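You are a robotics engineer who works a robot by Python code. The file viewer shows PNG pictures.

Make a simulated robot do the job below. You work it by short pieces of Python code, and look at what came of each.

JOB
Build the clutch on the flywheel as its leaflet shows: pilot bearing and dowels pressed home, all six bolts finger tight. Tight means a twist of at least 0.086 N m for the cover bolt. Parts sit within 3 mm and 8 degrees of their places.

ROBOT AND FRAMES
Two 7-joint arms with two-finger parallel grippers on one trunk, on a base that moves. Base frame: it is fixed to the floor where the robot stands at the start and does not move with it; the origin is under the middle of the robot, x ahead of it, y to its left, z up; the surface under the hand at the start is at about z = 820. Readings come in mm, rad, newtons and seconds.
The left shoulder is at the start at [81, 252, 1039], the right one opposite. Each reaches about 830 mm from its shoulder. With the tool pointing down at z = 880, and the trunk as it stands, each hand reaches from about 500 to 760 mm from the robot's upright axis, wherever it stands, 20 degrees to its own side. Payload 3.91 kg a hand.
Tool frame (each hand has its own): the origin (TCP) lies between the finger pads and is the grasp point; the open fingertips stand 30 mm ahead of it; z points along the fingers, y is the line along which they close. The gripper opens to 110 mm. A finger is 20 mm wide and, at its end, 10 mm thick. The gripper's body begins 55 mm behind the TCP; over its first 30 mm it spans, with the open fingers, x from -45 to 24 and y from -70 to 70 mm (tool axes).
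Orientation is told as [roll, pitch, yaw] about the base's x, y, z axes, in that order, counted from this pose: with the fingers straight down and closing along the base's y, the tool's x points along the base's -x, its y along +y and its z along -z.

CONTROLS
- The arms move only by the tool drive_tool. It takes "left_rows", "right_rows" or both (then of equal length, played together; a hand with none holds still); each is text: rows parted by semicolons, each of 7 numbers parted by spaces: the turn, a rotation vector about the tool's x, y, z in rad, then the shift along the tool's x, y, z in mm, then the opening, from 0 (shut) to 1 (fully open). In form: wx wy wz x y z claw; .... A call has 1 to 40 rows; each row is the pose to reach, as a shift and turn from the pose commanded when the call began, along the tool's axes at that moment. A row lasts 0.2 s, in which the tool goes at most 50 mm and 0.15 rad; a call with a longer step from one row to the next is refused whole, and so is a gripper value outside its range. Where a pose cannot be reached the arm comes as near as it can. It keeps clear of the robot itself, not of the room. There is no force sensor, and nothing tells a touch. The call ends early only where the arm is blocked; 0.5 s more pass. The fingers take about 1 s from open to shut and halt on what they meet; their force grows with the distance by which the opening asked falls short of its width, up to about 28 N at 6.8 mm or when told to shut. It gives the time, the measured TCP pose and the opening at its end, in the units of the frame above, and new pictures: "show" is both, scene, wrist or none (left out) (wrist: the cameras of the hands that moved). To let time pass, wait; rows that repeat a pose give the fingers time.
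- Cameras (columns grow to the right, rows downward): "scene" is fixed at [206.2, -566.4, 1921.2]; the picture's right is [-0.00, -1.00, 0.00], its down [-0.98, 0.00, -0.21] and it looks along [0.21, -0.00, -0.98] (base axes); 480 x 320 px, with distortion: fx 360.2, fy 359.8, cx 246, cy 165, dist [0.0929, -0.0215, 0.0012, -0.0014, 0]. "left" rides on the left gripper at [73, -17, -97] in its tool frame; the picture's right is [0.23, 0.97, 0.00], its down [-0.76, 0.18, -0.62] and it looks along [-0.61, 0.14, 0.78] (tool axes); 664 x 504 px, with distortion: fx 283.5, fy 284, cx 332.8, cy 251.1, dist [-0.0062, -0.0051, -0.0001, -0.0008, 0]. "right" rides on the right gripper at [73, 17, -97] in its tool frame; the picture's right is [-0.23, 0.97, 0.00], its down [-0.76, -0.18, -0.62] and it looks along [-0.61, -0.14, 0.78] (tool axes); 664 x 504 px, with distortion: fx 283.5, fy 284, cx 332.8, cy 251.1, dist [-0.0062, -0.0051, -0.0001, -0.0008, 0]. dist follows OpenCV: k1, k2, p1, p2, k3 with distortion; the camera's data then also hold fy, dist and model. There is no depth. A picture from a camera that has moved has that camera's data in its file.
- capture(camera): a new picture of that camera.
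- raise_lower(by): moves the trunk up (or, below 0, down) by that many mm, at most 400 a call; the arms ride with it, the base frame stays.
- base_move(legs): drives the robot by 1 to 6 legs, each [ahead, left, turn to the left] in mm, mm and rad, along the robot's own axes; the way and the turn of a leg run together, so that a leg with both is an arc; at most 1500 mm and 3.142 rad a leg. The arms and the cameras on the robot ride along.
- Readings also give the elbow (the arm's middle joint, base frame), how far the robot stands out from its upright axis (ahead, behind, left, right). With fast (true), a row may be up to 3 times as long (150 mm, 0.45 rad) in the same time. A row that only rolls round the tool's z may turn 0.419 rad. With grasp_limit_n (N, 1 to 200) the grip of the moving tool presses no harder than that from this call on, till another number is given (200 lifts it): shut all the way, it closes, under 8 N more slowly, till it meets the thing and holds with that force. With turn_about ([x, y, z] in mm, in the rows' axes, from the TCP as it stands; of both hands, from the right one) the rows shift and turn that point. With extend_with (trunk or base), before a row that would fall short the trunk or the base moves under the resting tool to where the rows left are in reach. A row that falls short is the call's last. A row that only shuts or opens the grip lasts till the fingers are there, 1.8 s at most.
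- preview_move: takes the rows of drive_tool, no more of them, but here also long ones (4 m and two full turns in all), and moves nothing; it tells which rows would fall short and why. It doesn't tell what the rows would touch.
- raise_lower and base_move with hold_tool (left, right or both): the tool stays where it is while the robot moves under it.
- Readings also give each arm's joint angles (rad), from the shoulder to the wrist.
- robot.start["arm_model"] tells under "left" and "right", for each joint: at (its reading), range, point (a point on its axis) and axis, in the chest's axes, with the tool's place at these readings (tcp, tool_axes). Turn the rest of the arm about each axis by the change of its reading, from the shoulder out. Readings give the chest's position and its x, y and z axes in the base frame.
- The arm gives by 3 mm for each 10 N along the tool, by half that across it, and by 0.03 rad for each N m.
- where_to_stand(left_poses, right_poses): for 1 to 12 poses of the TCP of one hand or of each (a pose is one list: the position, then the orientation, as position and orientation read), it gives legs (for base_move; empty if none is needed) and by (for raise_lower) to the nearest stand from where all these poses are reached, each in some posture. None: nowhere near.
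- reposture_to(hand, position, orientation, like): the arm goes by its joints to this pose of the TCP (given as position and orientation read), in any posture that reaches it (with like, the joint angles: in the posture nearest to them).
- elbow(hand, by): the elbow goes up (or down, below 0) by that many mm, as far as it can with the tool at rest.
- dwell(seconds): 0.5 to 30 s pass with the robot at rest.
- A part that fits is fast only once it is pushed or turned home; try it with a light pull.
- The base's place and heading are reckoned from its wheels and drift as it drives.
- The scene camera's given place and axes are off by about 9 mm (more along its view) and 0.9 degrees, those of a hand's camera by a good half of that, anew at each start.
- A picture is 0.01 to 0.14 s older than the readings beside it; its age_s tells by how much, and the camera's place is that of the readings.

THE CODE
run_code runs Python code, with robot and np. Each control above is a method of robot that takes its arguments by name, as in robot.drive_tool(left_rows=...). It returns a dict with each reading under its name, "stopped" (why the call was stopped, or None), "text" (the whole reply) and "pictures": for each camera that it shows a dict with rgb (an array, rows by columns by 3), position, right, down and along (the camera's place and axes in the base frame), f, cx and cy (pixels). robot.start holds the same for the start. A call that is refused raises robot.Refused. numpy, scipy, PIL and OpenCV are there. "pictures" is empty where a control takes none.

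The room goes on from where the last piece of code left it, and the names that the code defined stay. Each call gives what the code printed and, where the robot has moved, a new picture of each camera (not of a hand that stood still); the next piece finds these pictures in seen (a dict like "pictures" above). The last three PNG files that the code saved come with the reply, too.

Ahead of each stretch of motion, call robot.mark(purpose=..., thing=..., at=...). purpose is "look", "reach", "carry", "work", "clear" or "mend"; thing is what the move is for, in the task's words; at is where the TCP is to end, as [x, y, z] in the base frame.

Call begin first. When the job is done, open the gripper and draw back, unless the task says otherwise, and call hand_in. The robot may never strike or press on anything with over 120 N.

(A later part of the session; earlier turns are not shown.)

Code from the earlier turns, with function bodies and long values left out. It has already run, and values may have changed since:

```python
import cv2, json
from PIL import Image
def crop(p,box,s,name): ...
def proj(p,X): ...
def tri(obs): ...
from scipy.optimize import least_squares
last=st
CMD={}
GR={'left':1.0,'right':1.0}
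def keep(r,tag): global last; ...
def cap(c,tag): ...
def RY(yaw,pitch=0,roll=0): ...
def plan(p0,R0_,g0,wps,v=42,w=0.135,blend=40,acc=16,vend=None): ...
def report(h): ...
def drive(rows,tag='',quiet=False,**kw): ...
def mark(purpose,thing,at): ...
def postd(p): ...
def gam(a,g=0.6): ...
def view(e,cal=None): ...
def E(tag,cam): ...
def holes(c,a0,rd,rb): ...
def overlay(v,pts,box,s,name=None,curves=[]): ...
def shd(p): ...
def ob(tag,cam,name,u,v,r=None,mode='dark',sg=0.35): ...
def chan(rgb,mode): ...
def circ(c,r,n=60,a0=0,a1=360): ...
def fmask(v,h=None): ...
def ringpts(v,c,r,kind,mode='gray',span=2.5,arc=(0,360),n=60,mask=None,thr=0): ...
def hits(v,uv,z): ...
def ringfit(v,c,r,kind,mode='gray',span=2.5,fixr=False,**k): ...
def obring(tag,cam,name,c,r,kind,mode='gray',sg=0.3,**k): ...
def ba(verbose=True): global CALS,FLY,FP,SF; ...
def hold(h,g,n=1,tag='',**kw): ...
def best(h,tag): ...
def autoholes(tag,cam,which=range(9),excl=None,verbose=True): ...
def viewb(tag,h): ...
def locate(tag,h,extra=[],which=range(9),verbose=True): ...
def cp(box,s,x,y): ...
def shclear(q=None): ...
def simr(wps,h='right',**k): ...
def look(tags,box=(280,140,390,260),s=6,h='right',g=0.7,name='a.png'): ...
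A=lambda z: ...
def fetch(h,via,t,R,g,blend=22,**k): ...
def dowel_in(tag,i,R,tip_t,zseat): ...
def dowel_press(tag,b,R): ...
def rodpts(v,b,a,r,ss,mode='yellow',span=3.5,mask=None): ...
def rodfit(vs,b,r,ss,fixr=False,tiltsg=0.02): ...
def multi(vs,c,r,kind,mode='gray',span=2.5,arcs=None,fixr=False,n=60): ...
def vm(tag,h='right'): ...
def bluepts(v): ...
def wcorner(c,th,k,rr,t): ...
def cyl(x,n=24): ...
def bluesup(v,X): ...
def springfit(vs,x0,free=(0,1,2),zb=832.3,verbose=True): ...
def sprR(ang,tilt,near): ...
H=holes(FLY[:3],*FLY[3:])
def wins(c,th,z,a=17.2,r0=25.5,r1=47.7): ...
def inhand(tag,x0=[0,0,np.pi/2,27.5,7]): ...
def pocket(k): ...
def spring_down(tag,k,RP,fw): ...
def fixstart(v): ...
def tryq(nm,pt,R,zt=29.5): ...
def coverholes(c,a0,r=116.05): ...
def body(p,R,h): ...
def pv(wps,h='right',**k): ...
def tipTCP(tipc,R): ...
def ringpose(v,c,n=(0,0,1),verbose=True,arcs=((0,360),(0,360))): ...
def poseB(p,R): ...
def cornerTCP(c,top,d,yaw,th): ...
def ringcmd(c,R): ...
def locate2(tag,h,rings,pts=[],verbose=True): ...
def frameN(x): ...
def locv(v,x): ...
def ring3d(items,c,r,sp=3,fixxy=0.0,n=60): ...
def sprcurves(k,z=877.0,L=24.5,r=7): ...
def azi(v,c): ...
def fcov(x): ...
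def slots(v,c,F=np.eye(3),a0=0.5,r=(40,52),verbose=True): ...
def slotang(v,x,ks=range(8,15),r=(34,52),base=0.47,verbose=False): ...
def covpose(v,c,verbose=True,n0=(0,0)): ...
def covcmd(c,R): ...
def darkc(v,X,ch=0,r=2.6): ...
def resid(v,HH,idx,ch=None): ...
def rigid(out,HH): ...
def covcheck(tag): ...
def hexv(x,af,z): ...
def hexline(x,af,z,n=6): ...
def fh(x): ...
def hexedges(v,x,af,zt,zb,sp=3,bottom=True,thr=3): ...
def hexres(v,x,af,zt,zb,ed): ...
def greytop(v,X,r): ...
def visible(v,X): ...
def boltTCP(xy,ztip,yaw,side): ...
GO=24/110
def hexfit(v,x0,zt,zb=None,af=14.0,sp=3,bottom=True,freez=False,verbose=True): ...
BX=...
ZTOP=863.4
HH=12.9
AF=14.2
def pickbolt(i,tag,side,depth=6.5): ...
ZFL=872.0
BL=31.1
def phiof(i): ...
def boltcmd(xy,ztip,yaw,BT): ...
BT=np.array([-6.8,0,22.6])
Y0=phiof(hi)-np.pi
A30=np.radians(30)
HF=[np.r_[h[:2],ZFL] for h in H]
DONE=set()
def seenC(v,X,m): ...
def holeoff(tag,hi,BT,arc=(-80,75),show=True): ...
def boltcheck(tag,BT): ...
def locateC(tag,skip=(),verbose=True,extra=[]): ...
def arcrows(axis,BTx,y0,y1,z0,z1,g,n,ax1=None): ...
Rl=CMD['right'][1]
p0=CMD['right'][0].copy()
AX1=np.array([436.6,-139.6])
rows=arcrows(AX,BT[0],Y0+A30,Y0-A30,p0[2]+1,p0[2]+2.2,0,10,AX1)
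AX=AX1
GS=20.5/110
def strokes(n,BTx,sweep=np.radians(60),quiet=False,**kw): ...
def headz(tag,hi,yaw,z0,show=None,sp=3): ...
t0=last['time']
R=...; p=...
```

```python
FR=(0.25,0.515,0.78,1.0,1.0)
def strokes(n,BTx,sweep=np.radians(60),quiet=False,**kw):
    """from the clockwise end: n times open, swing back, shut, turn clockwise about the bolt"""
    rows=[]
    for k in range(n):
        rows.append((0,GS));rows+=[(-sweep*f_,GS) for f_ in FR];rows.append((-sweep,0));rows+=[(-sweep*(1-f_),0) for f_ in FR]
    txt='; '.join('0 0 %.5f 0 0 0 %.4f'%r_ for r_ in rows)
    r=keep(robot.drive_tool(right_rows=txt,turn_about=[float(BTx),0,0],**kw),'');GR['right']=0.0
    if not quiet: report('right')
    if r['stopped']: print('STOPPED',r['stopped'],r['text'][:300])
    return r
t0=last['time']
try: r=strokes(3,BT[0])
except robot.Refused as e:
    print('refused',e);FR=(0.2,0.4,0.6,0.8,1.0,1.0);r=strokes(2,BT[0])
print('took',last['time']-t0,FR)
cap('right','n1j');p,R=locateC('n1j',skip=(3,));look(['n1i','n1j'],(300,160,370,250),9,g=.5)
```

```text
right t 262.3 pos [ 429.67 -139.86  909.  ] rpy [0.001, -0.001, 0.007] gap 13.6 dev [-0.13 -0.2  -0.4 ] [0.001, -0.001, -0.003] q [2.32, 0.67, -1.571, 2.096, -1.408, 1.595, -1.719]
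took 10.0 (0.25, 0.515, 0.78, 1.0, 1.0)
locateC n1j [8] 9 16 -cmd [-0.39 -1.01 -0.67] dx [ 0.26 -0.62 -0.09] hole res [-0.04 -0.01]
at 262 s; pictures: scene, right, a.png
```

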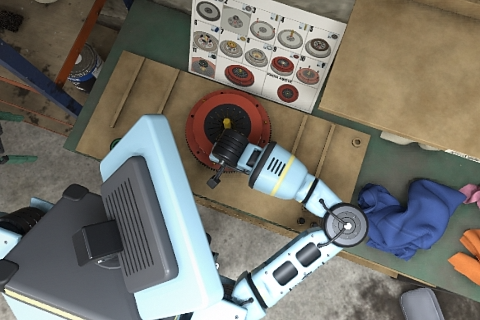

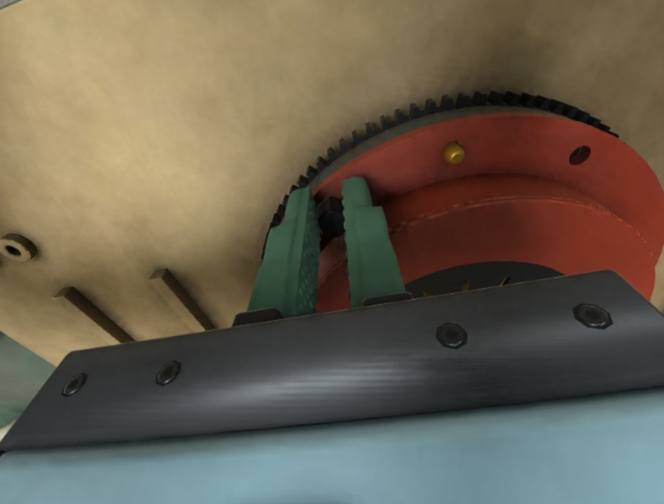

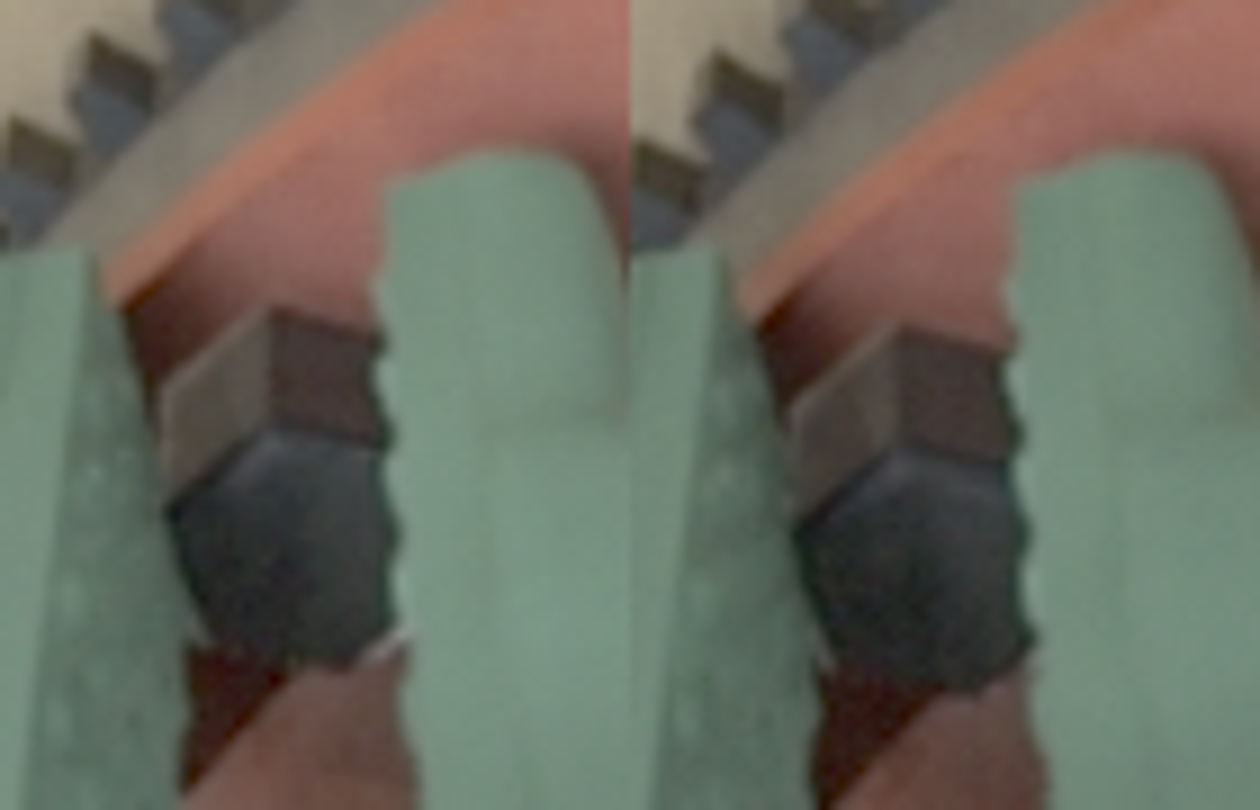

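```python
def headgap(tag,hi,z0,show=False,ang=None,verbose=True):
    """gap under the head from its outline, the bolt's axis being that of the flywheel's hole"""
    v=viewb(tag,'right');p,R=best('right',tag);ax=H[hi][:2]+AXO;yaw=np.arctan2(R[0,1]*-1,R[1,1])
    m=np.zeros((504,664),np.uint8);g=E(tag,'right')['r']['right_finger_gap']
    for s_ in(1,-1):
        P=np.array([[x,s_*y,z] for x in(-10.3,10.3) for y in(g/2-(0.2 if s_>0 else -1.2),g/2+10) for z in(-20,29.5)]);uv=proj(v,p+P@R.T)
        if s_>0: cv2.fillConvexPoly(m,cv2.convexHull(uv.round().astype(np.int32)),1)
    v['mask']=m>0;x=np.array([ax[0],ax[1],yaw+np.pi/2 if ang is None else ang]);z=z0;dy=0.0
    for it in range(4):
        ed=hexedges(v,x,AF,z,z-HH,sp=3 if it<2 else 1.5,thr=2)
        def f(y): return np.r_[hexres(v,np.r_[ax+y[1]*R[:2,1],y[2]],AF,y[0],y[0]-HH,ed),(y[2]-x[2])*2]
        s=least_squares(f,[z,dy,x[2]],loss='cauchy',f_scale=0.5,x_scale=[1,1,.1]);z,dy=s.x[:2];x=np.r_[ax+dy*R[:2,1],s.x[2]]
    da=np.degrees((x[2]-yaw-np.pi/2+np.pi/6)%(np.pi/3)-np.pi/6)
    if verbose: print(tag,'gap %.2f'%(z-HH-ZFL),'dy %.2f'%dy,'hex vs pads %.1f deg'%da,len(ed),'res %.2f'%np.median(np.abs(s.fun)),'in tool',R.T@(np.r_[x[:2],z]-p))
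    if show: Image.fromarray(gam(overlay(v,[],(300,170,370,255),11,None,curves=[hexline(x,AF,z),hexline(x,AF,z-HH)]),.5)).save('a.png')
    return z-HH-ZFL,da
AXO=np.array([0.,0.])
for tg,z0 in(('n1e',896.4),('n1h',889.7),('n1i',889.5),('n1j',888.5)): headgap(tg,3,z0,show=True)
```

```text
n1e gap 12.98 dy 0.49 hex vs pads 5.7 deg 15 res 0.37 in tool [-6.38  0.65 21.15]
n1h gap 3.29 dy -0.45 hex vs pads 2.3 deg 15 res 0.09 in tool [-7.83 -0.08 24.15]
n1i gap 4.90 dy -0.05 hex vs pads 3.5 deg 13 res 0.14 in tool [-7.    0.32 22.29]
n1j gap 3.87 dy -0.31 hex vs pads 2.9 deg 14 res 0.16 in tool [-6.8   0.32 19.97]
at 262 s; pictures: a.png
```

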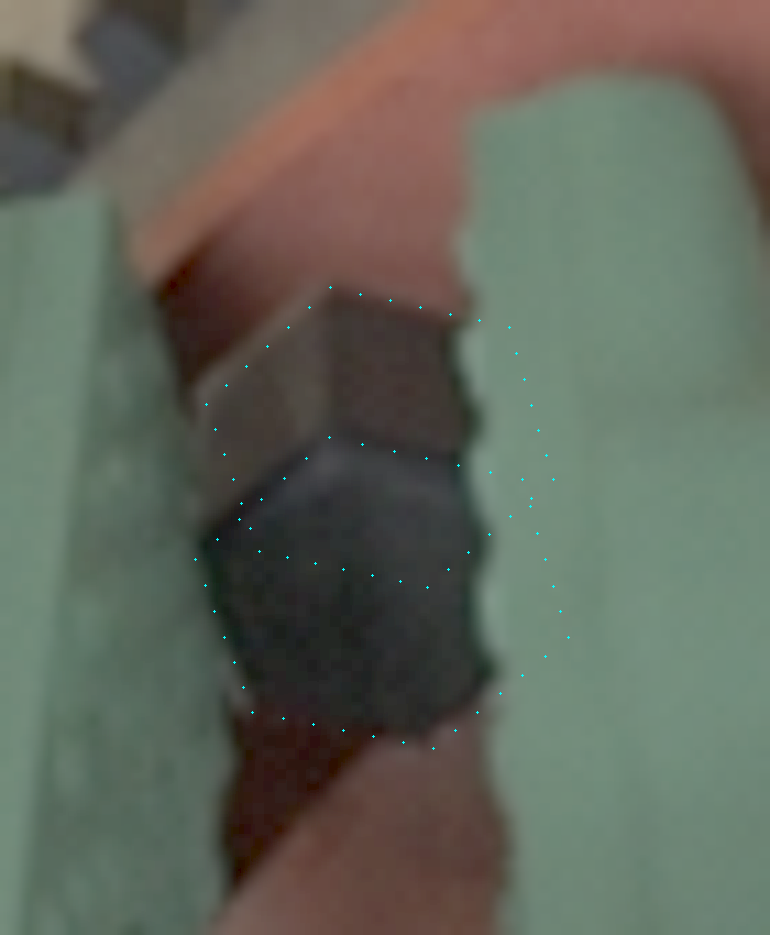

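```python
gp=3.9
for k,tg in enumerate(('n1k','n1l')):
    r=strokes(3,BT[0]);cap('right',tg);p,R=locateC(tg,skip=(3,));gp,da=headgap(tg,3,ZFL+HH+gp-0.8,show=True)
    if r['right_finger_gap']>13.9 or gp<1.6: break
look(['n1j',tg],(300,160,370,250),9,g=.5,name='b.png')
```

```text
right t 271.8 pos [ 430.02 -139.95  908.9 ] rpy [0.003, 0.002, 0.01] gap 13.6 dev [ 0.22 -0.28 -0.5 ] [0.003, 0.002, -0.0] q [2.311, 0.67, -1.56, 2.094, -1.408, 1.6, -1.726]
locateC n1k [8] 9 16 -cmd [-0.28 -1.08 -0.75] dx [-0.   -0.57 -0.12] hole res [-0.05 -0.05]
n1k gap 2.83 dy -0.46 hex vs pads 1.3 deg 13 res 0.16 in tool [-6.78  0.18 20.9 ]
right t 281.5 pos [ 430.11 -139.91  908.9 ] rpy [0.005, -0.005, 0.01] gap 13.6 dev [ 0.31 -0.24 -0.5 ] [0.005, -0.005, -0.0] q [2.314, 0.672, -1.564, 2.098, -1.412, 1.595, -1.724]
locateC n1l [8] 9 17 -cmd [ 0.07 -0.98 -1.03] dx [ 0.14 -0.8  -0.07] hole res [-0.05 -0.05]
n1l gap 2.61 dy -0.17 hex vs pads 1.9 deg 14 res 0.04 in tool [-6.28  0.32 20.89]
at 281 s; pictures: scene, a.png, b.png
```

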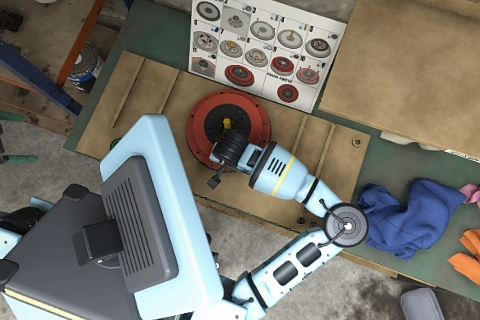

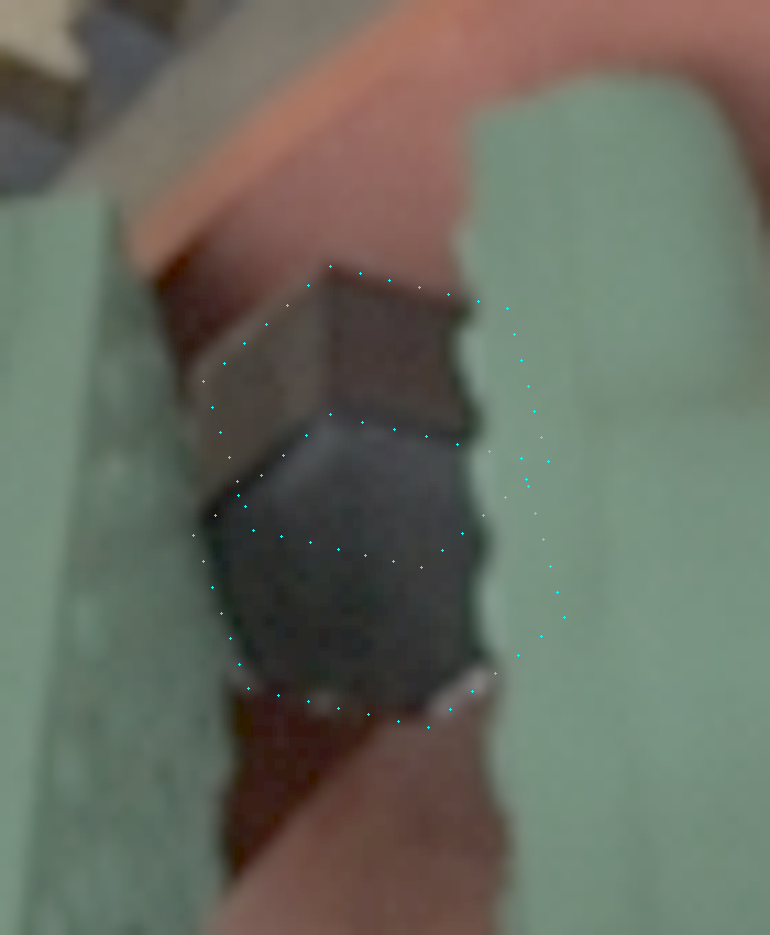

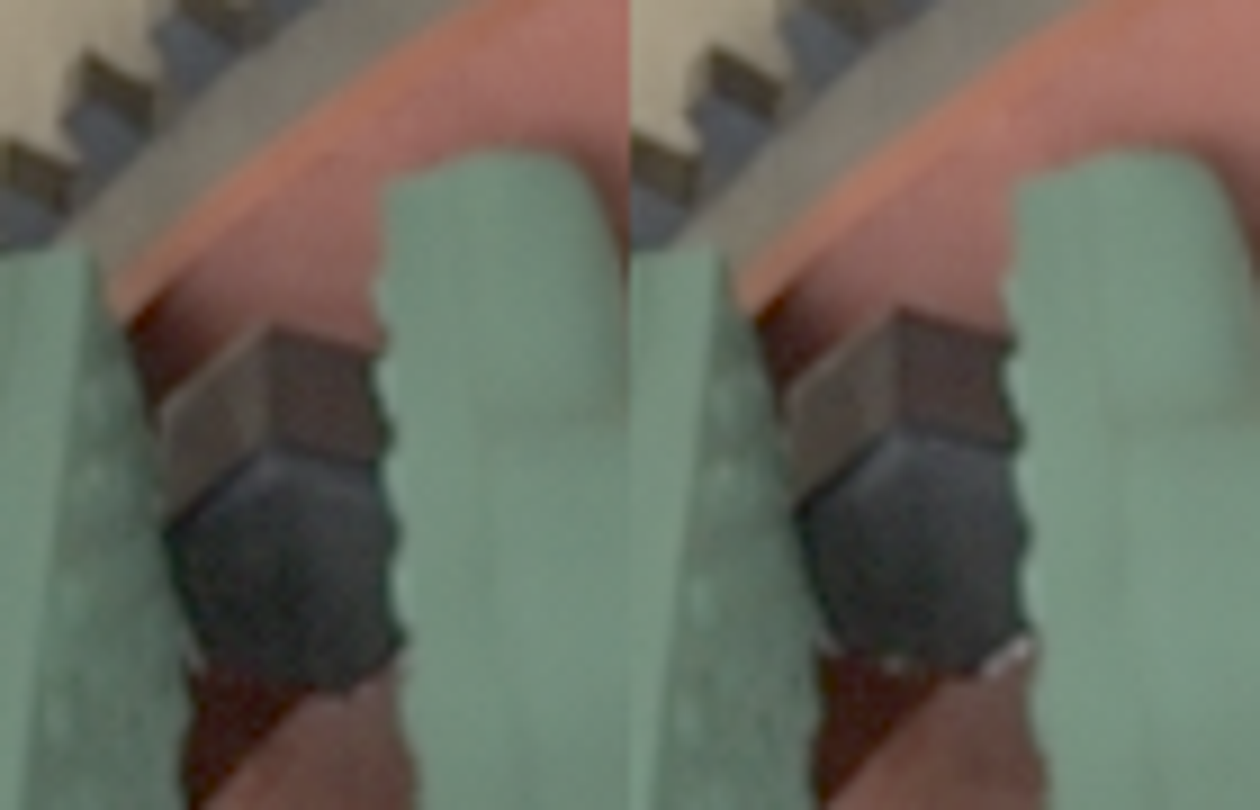

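```python
NS=10  # strokes so far, the first included
for k in range(7):
    n=2 if gp>1.5 else 1
    r=strokes(n,BT[0],quiet=True);NS+=n;tg='n1m%d'%k;cap('right',tg);p,R=locateC(tg,skip=(3,),verbose=False);print(NS,'finger gap',r['right_finger_gap'],end=' ');gp,da=headgap(tg,3,ZFL+HH+gp-0.3*n,show=True)
    if r['right_finger_gap']>13.85 or gp<0.2: break
look(['n1l',tg],(300,160,370,250),9,g=.5,name='b.png');report('right')
p=cap('left',tg);crop(gam(p['rgb'],0.7),(160,230,300,310),9,'c.png')
```

```text
12 finger gap 13.6 n1m0 gap 1.67 dy -0.28 hex vs pads -0.0 deg 13 res 0.20 in tool [-6.72  0.12 22.78]
14 finger gap 13.6 n1m1 gap 1.52 dy -0.16 hex vs pads 1.2 deg 15 res 0.22 in tool [-5.8   0.27 22.14]
16 finger gap 13.6 n1m2 gap 0.94 dy -0.27 hex vs pads 4.4 deg 14 res 0.22 in tool [-6.9   0.21 23.05]
17 finger gap 13.6 n1m3 gap 0.80 dy -0.30 hex vs pads 2.9 deg 15 res 0.11 in tool [-6.82  0.21 22.76]
18 finger gap 13.6 n1m4 gap -0.12 dy -0.61 hex vs pads 1.4 deg 15 res 0.21 in tool [-6.32 -0.06 25.99]
right t 308.1 pos [ 429.29 -140.86  910.5 ] rpy [0.0, -0.001, 0.01] gap 13.6 dev [-0.51 -1.19  1.1 ] [0.0, -0.001, -0.0] q [2.325, 0.668, -1.566, 2.093, -1.403, 1.6, -1.726]
at 308 s; pictures: scene, a.png, b.png, c.png
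```

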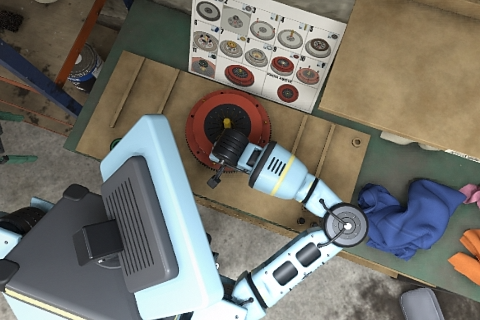

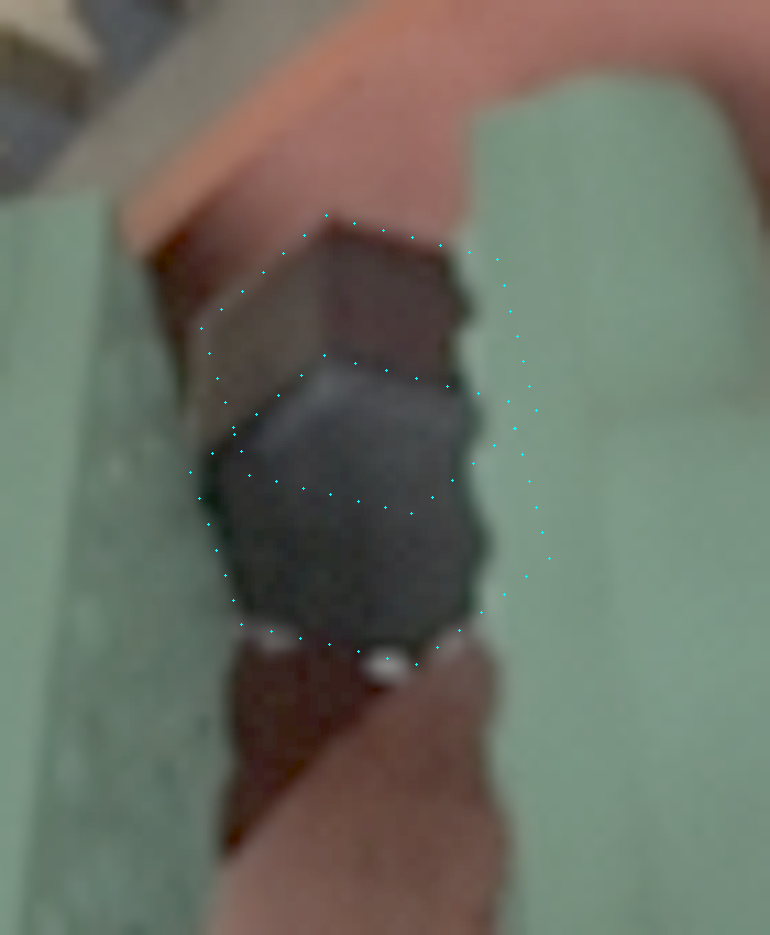

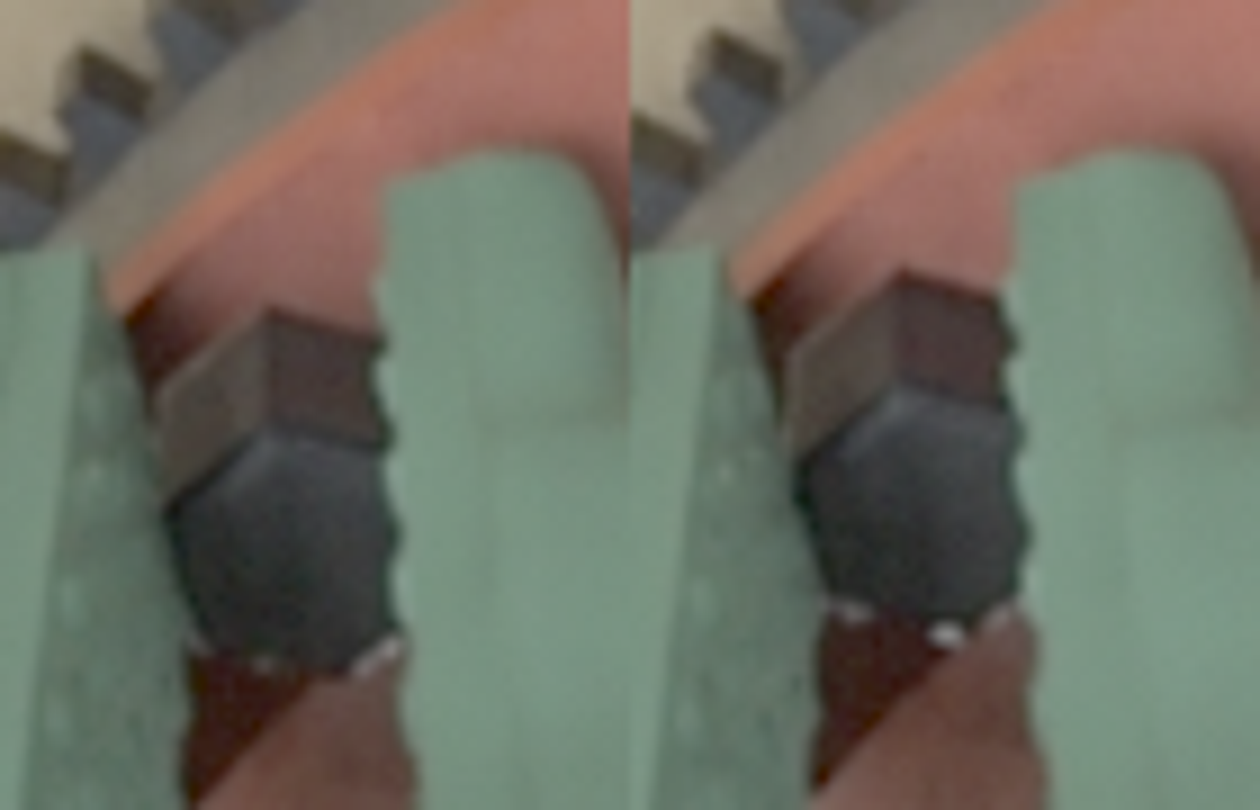

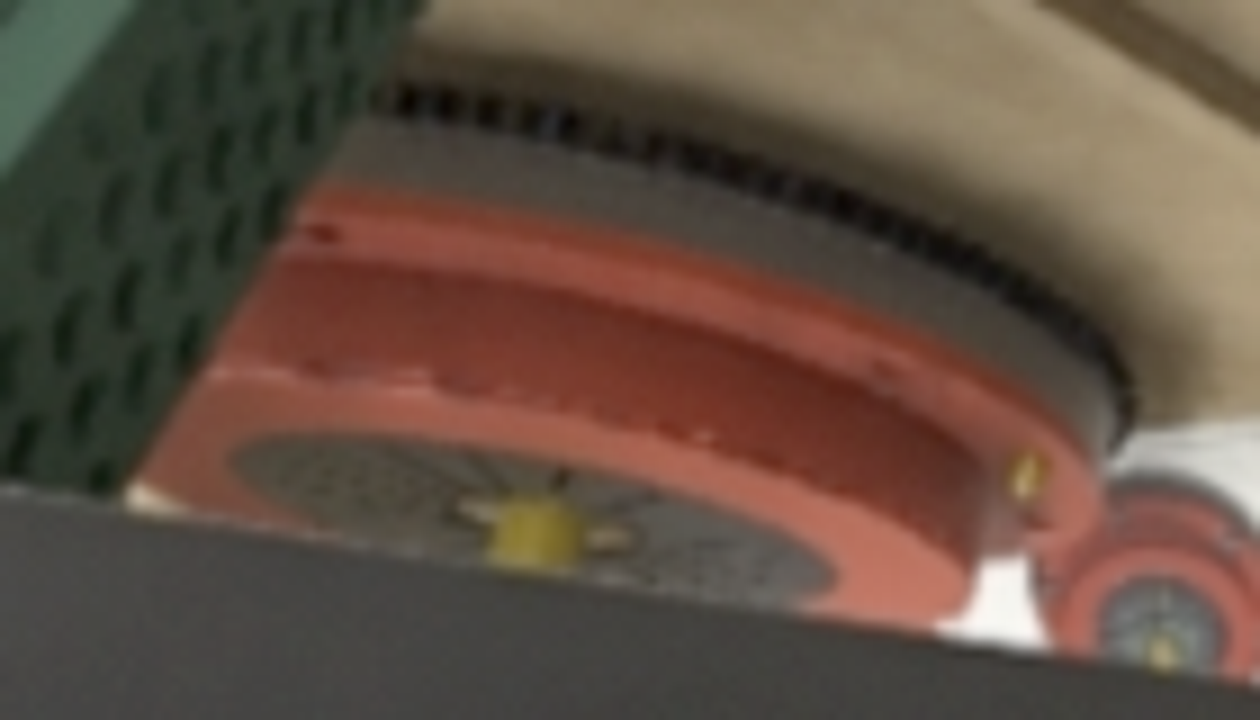

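```python
def partrows(seq,BTx,dz=0,**kw):
    """seq of (angle clockwise from now, grip, lift); turns about the bolt; updates CMD"""
    txt='; '.join('0 0 %.5f 0 0 %.3f %.4f'%(a,-z,g) for a,g,z in seq)
    r=keep(robot.drive_tool(right_rows=txt,turn_about=[float(BTx),0,0],**kw),'')
    p,R=CMD['right'];a,g,z=seq[-1];R2=R@cv2.Rodrigues(np.array([0,0,a]))[0];CMD['right']=(p+BTx*R[:,0]-BTx*R2[:,0]+[0,0,z],R2);GR['right']=g
    if r['stopped']: print('STOPPED',r['stopped'],r['text'][:300])
    return r
S60=np.radians(60)
seq=[(0,GS,0)]+[(-S60*f_,GS,0) for f_ in FR[:-1]]+[(-S60,GS,-0.8),(-S60,0,-0.8)]+[(-S60+np.radians(a),0,-0.8) for a in(7,14,20)]
r=partrows(seq,BT[0]);report('right')
cap('right','n1n');p,R=locateC('n1n',skip=(3,));gp,da=headgap('n1n',3,ZFL+HH+0.2,show=True)
```

```text
right t 311.3 pos [ 432.07 -144.3   908.2 ] rpy [-0.003, -0.001, 0.718] gap 13.9 dev [ 0.64 -0.28 -0.4 ] [-0.002, -0.003, 0.01] q [2.311, 0.679, -1.532, 2.094, -1.407, 1.628, -2.438]
locateC n1n [4, 8] 15 0 -cmd [ 0.19 -0.45  0.93] dx [-0.29 -0.52  0.98] hole res [-0.07 -0.05  0.06  0.05]
n1n gap 0.15 dy -0.46 hex vs pads 5.2 deg 16 res 0.04 in tool [-6.39 -0.06 24.48]
at 311 s; pictures: scene, right, a.png
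```

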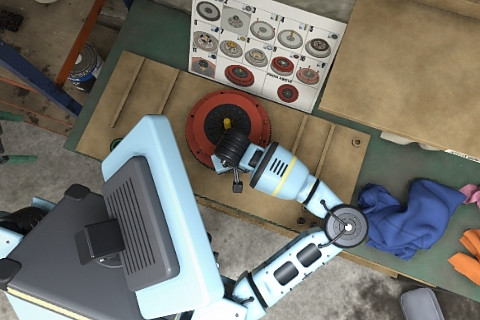

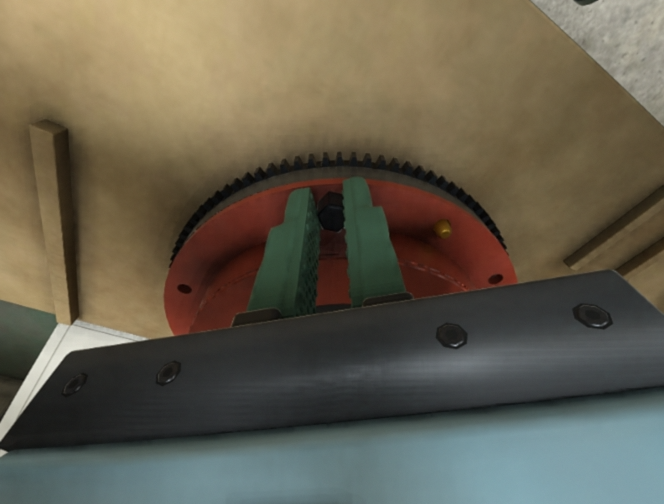

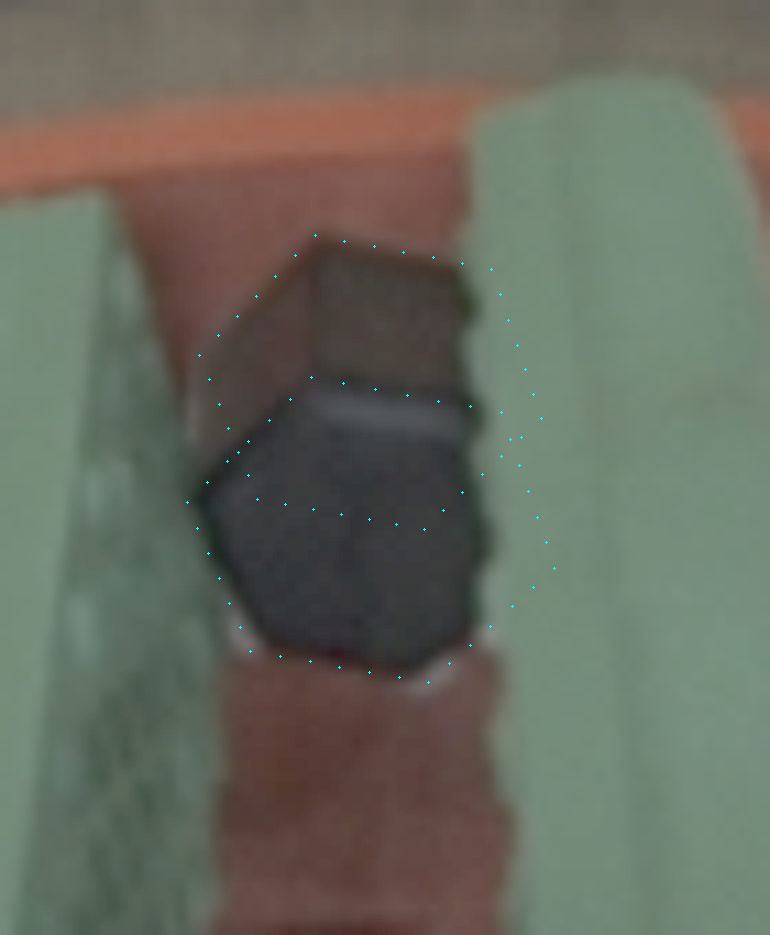

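```python
r=partrows([(np.radians(3.5),0,0),(np.radians(7),0,0)],BT[0]);report('right')
cap('right','n1o');p,R=locateC('n1o',skip=(3,));gp,da=headgap('n1o',3,ZFL+HH+0.1,show=True,ang=np.arctan2(-R[0,1],R[1,1])+np.pi/2+0.15)
```

```text
right t 312.0 pos [ 430.74 -143.31  909.2 ] rpy [-0.0, -0.001, 0.594] gap 14.2 dev [-0.2   0.05  0.6 ] [0.001, -0.001, 0.008] q [2.311, 0.679, -1.532, 2.096, -1.407, 1.625, -2.313]
locateC n1o [4, 8] 14 0 -cmd [ 0.19 -0.37  1.2 ] dx [0.38 0.34 0.71] hole res [ 0.02  0.16  0.   -0.06]
n1o gap 0.35 dy -0.20 hex vs pads 9.7 deg 16 res 0.22 in tool [-6.27  0.04 24.57]
at 312 s; pictures: scene, right, a.png
```

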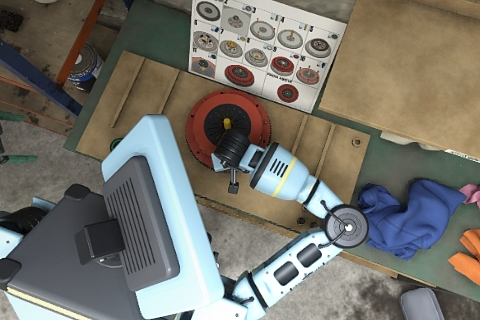

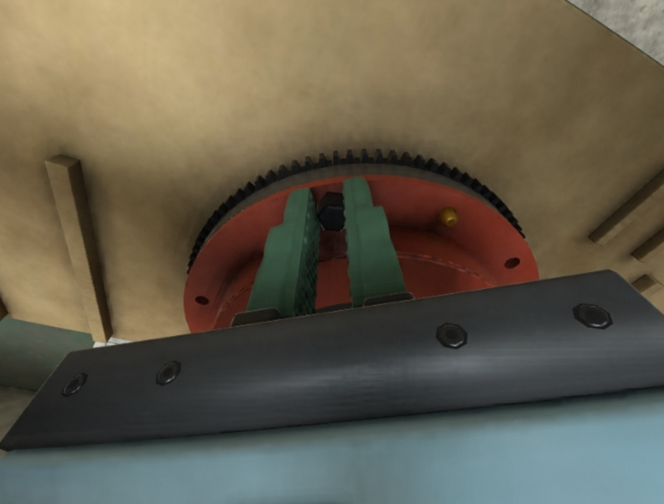

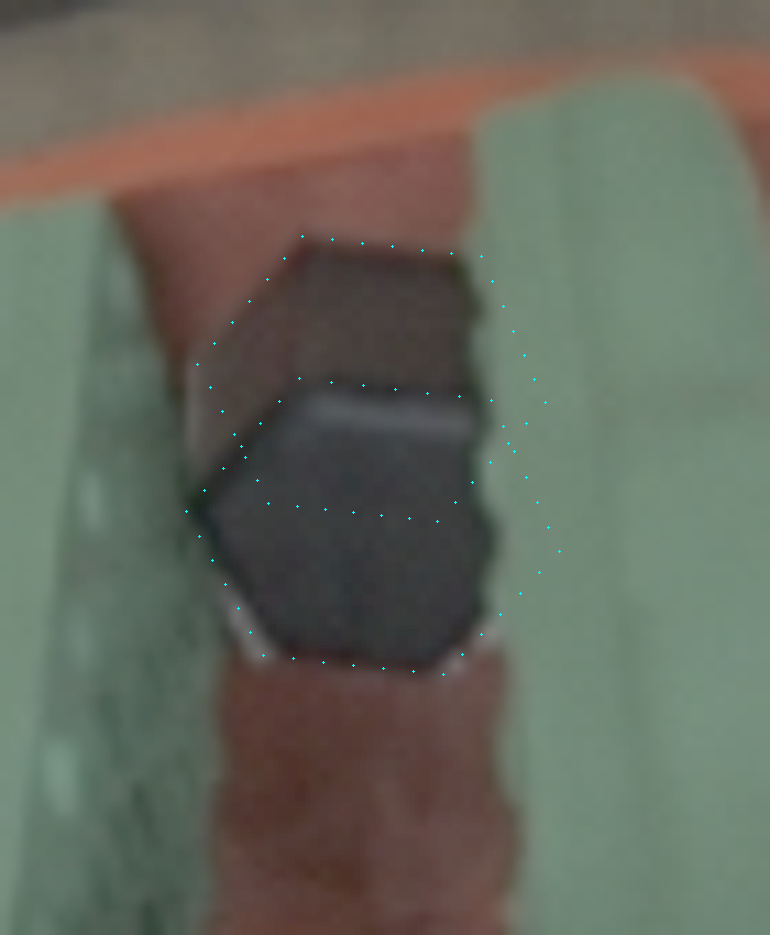

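```python
DONE.add(3)
vs=view(E('n1a','scene'));crop(gam(vs['rgb'],.8),(180,0,360,120),7,'a.png')
crop(gam(E('r1','right')['p']['rgb'],.8),(230,130,664,340),3,'b.png')
crop(gam(E('b1','right')['p']['rgb'],.8),(0,0,664,400),2,'c.png')
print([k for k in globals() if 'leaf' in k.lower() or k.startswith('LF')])
```

```text
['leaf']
at 312 s; pictures: a.png, b.png, c.png
```

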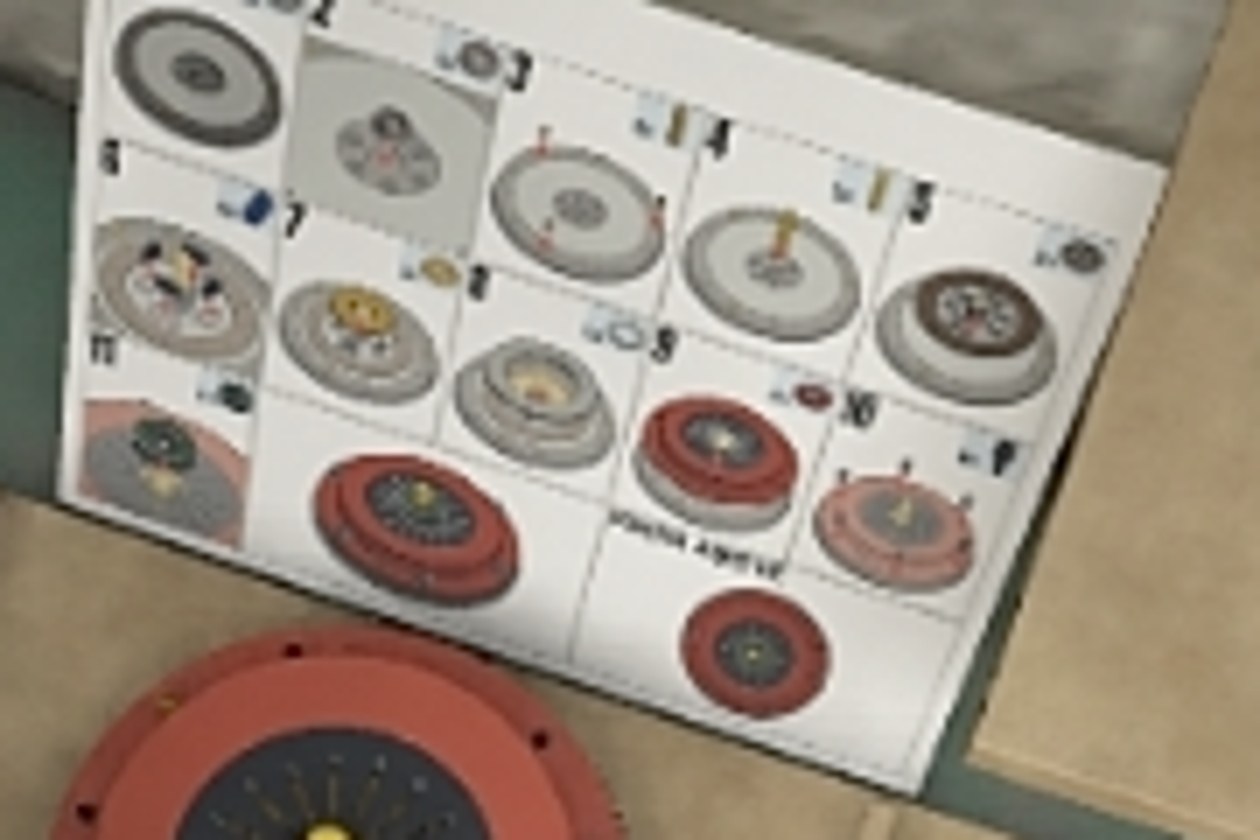

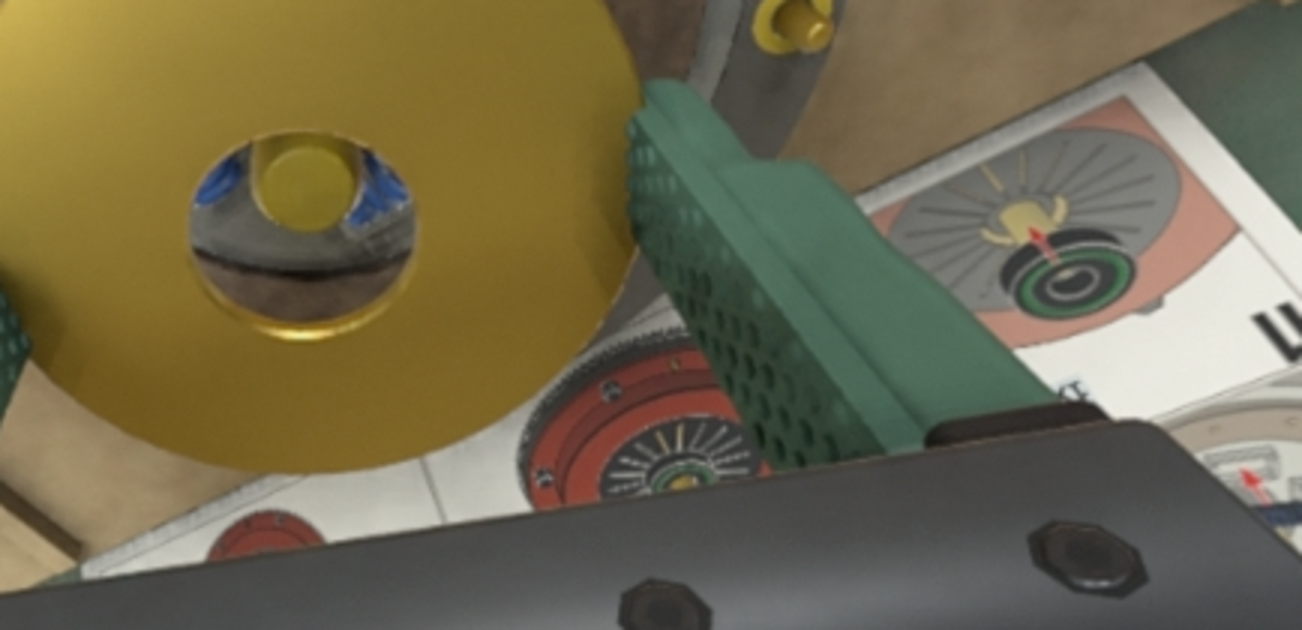

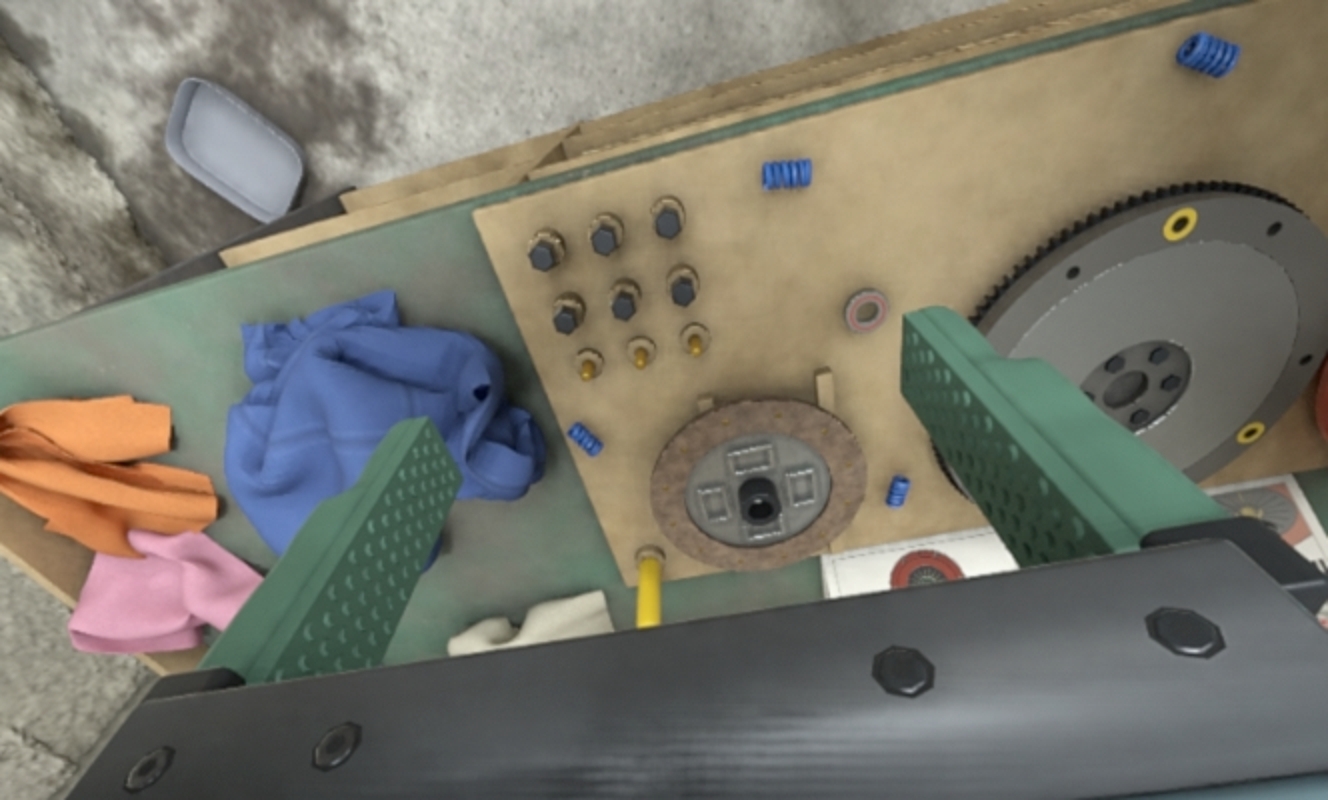

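```python
bs=(180,0,360,120);br=(230,130,664,340);vr1=viewb('r1','right');vk4_=viewb('k4','right')
print('corner BL',tri([(vs,*cp(bs,7,58,497)),(vr1,*cp(br,3,1143,62))]))
print('bearing icon',tri([(vs,*cp(bs,7,163,440)),(vr1,*cp(br,3,1075,285))]))
print('11',tri([(vs,*cp(bs,7,102,350)),(vr1,*cp(br,3,1290,330))]))
print('9',tri([(vs,*cp(bs,7,662,346)),(vk4_,290/2,641/2)]))
print('10',tri([(vs,*cp(bs,7,858,408)),(vk4_,43/2,660/2)]))
```

```text
corner BL (array([688.09, 120.27, 821.59]), [np.float64(0.051665676193063115), np.float64(0.05166567619313073)])
bearing icon (array([710.01,  69.5 , 871.82]), [np.float64(0.39712108015578224), np.float64(0.3971210801557998)])
11 (array([728.11, 102.75, 897.86]), [np.float64(0.16787238095858859), np.float64(0.16787238095863868)])
9 (array([ 773.28, -137.11,  976.31]), [np.float64(0.46071569228911147), np.float64(0.460715692289144)])
10 (array([ 774.73, -220.62,  977.13]), [np.float64(0.37052039094216704), np.float64(0.3705203909421685)])
at 312 s; pictures: none, as the robot has not moved
```

```python
def tobolt(i,pyaw,side,tag,vias=[],rise=30,run=True):
    p0,R0=CMD['right'];p0=p0.copy();tb,RB=boltTCP(BX[i],ZTOP-6.5,np.radians(pyaw),side)
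    y0=np.arctan2(-R0[0,1],R0[1,1]);y1=np.radians(pyaw)
    if y0>1.6: y0-=2*np.pi
    pts=[p0+[0,0,rise]]+[np.array(v_,float) for v_ in vias]+[tb+[0,6,42]]
    L=np.r_[0,np.cumsum([np.linalg.norm(b-a) for a,b in zip(pts,pts[1:])])];L=L/L[-1]
    wps=[(pts[0],R0,GO,22)]+[(p_,RY(y0+(y1-y0)*f_),GO) for p_,f_ in zip(pts[1:],L[1:])]+[(tb+[0,0,20],RB,GO,16)]
    g=GR['right'];GR['right']=GS;m=simr(wps,blend=14);rows=plan(p0,R0,GS,wps,blend=14);GR['right']=g
    if not run or m<88: return rows
    mark('clear','cover bolt',p0+[0,0,rise]);drive({'right':[(p0,R0,GS)]},quiet=True)
    mark('reach','cover bolt',tb);drive({'right':rows});cap('right',tag)
    return rows
rows=tobolt(1,-59.5,1,'n2a')
p=cap('scene','n2a');crop(gam(p['rgb'],0.7),(175,75,285,180),9,'b.png')
v,p,R,x=pickbolt(1,'n2a',1)
x,z=hexfit(v,x,ZTOP,af=AF);BT=R.T@(np.r_[x[:2],ZTOP]-p);print('in tool',BT)
Image.fromarray(gam(overlay(v,[],(280,160,400,260),8,None,curves=[hexline(x,AF,ZTOP),hexline(x,AF,ZTOP-HH)]),.55)).save('a.png')
```

```text
rows 16 clear 1199 ikerr 0.0 q [ 2.38  1.48 -1.6   2.17 -1.45  1.72 -1.41] q7 -2.31..-1.40 every row is in reach
right t 317.1 pos [ 393.63 -412.66  905.2 ] rpy [0.001, -0.001, -1.04] gap 24.2 dev [ 0.72  1.47 -1.2 ] [-0.0, -0.001, -0.002] q [2.337, 1.478, -1.553, 2.166, -1.449, 1.721, -1.408]
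hex [ 397.08 -420.02] ang 32.4 dz -0.00 24 res 0.23
to go [-0.82 -0.19 19.03]
right t 318.3 pos [ 392.75 -413.73  888.1 ] rpy [-0.001, -0.003, -1.036] gap 13.7 dev [-0.35  1.    0.73] [-0.003, -0.001, 0.002] q [2.299, 1.487, -1.571, 2.171, -1.485, 1.677, -1.417]
hex [ 395.51 -420.18] ang 32.9 dz -0.00 13 res 0.18
in tool [-6.62  0.17 23.96]
at 318 s; pictures: scene, right, b.png, a.png
```

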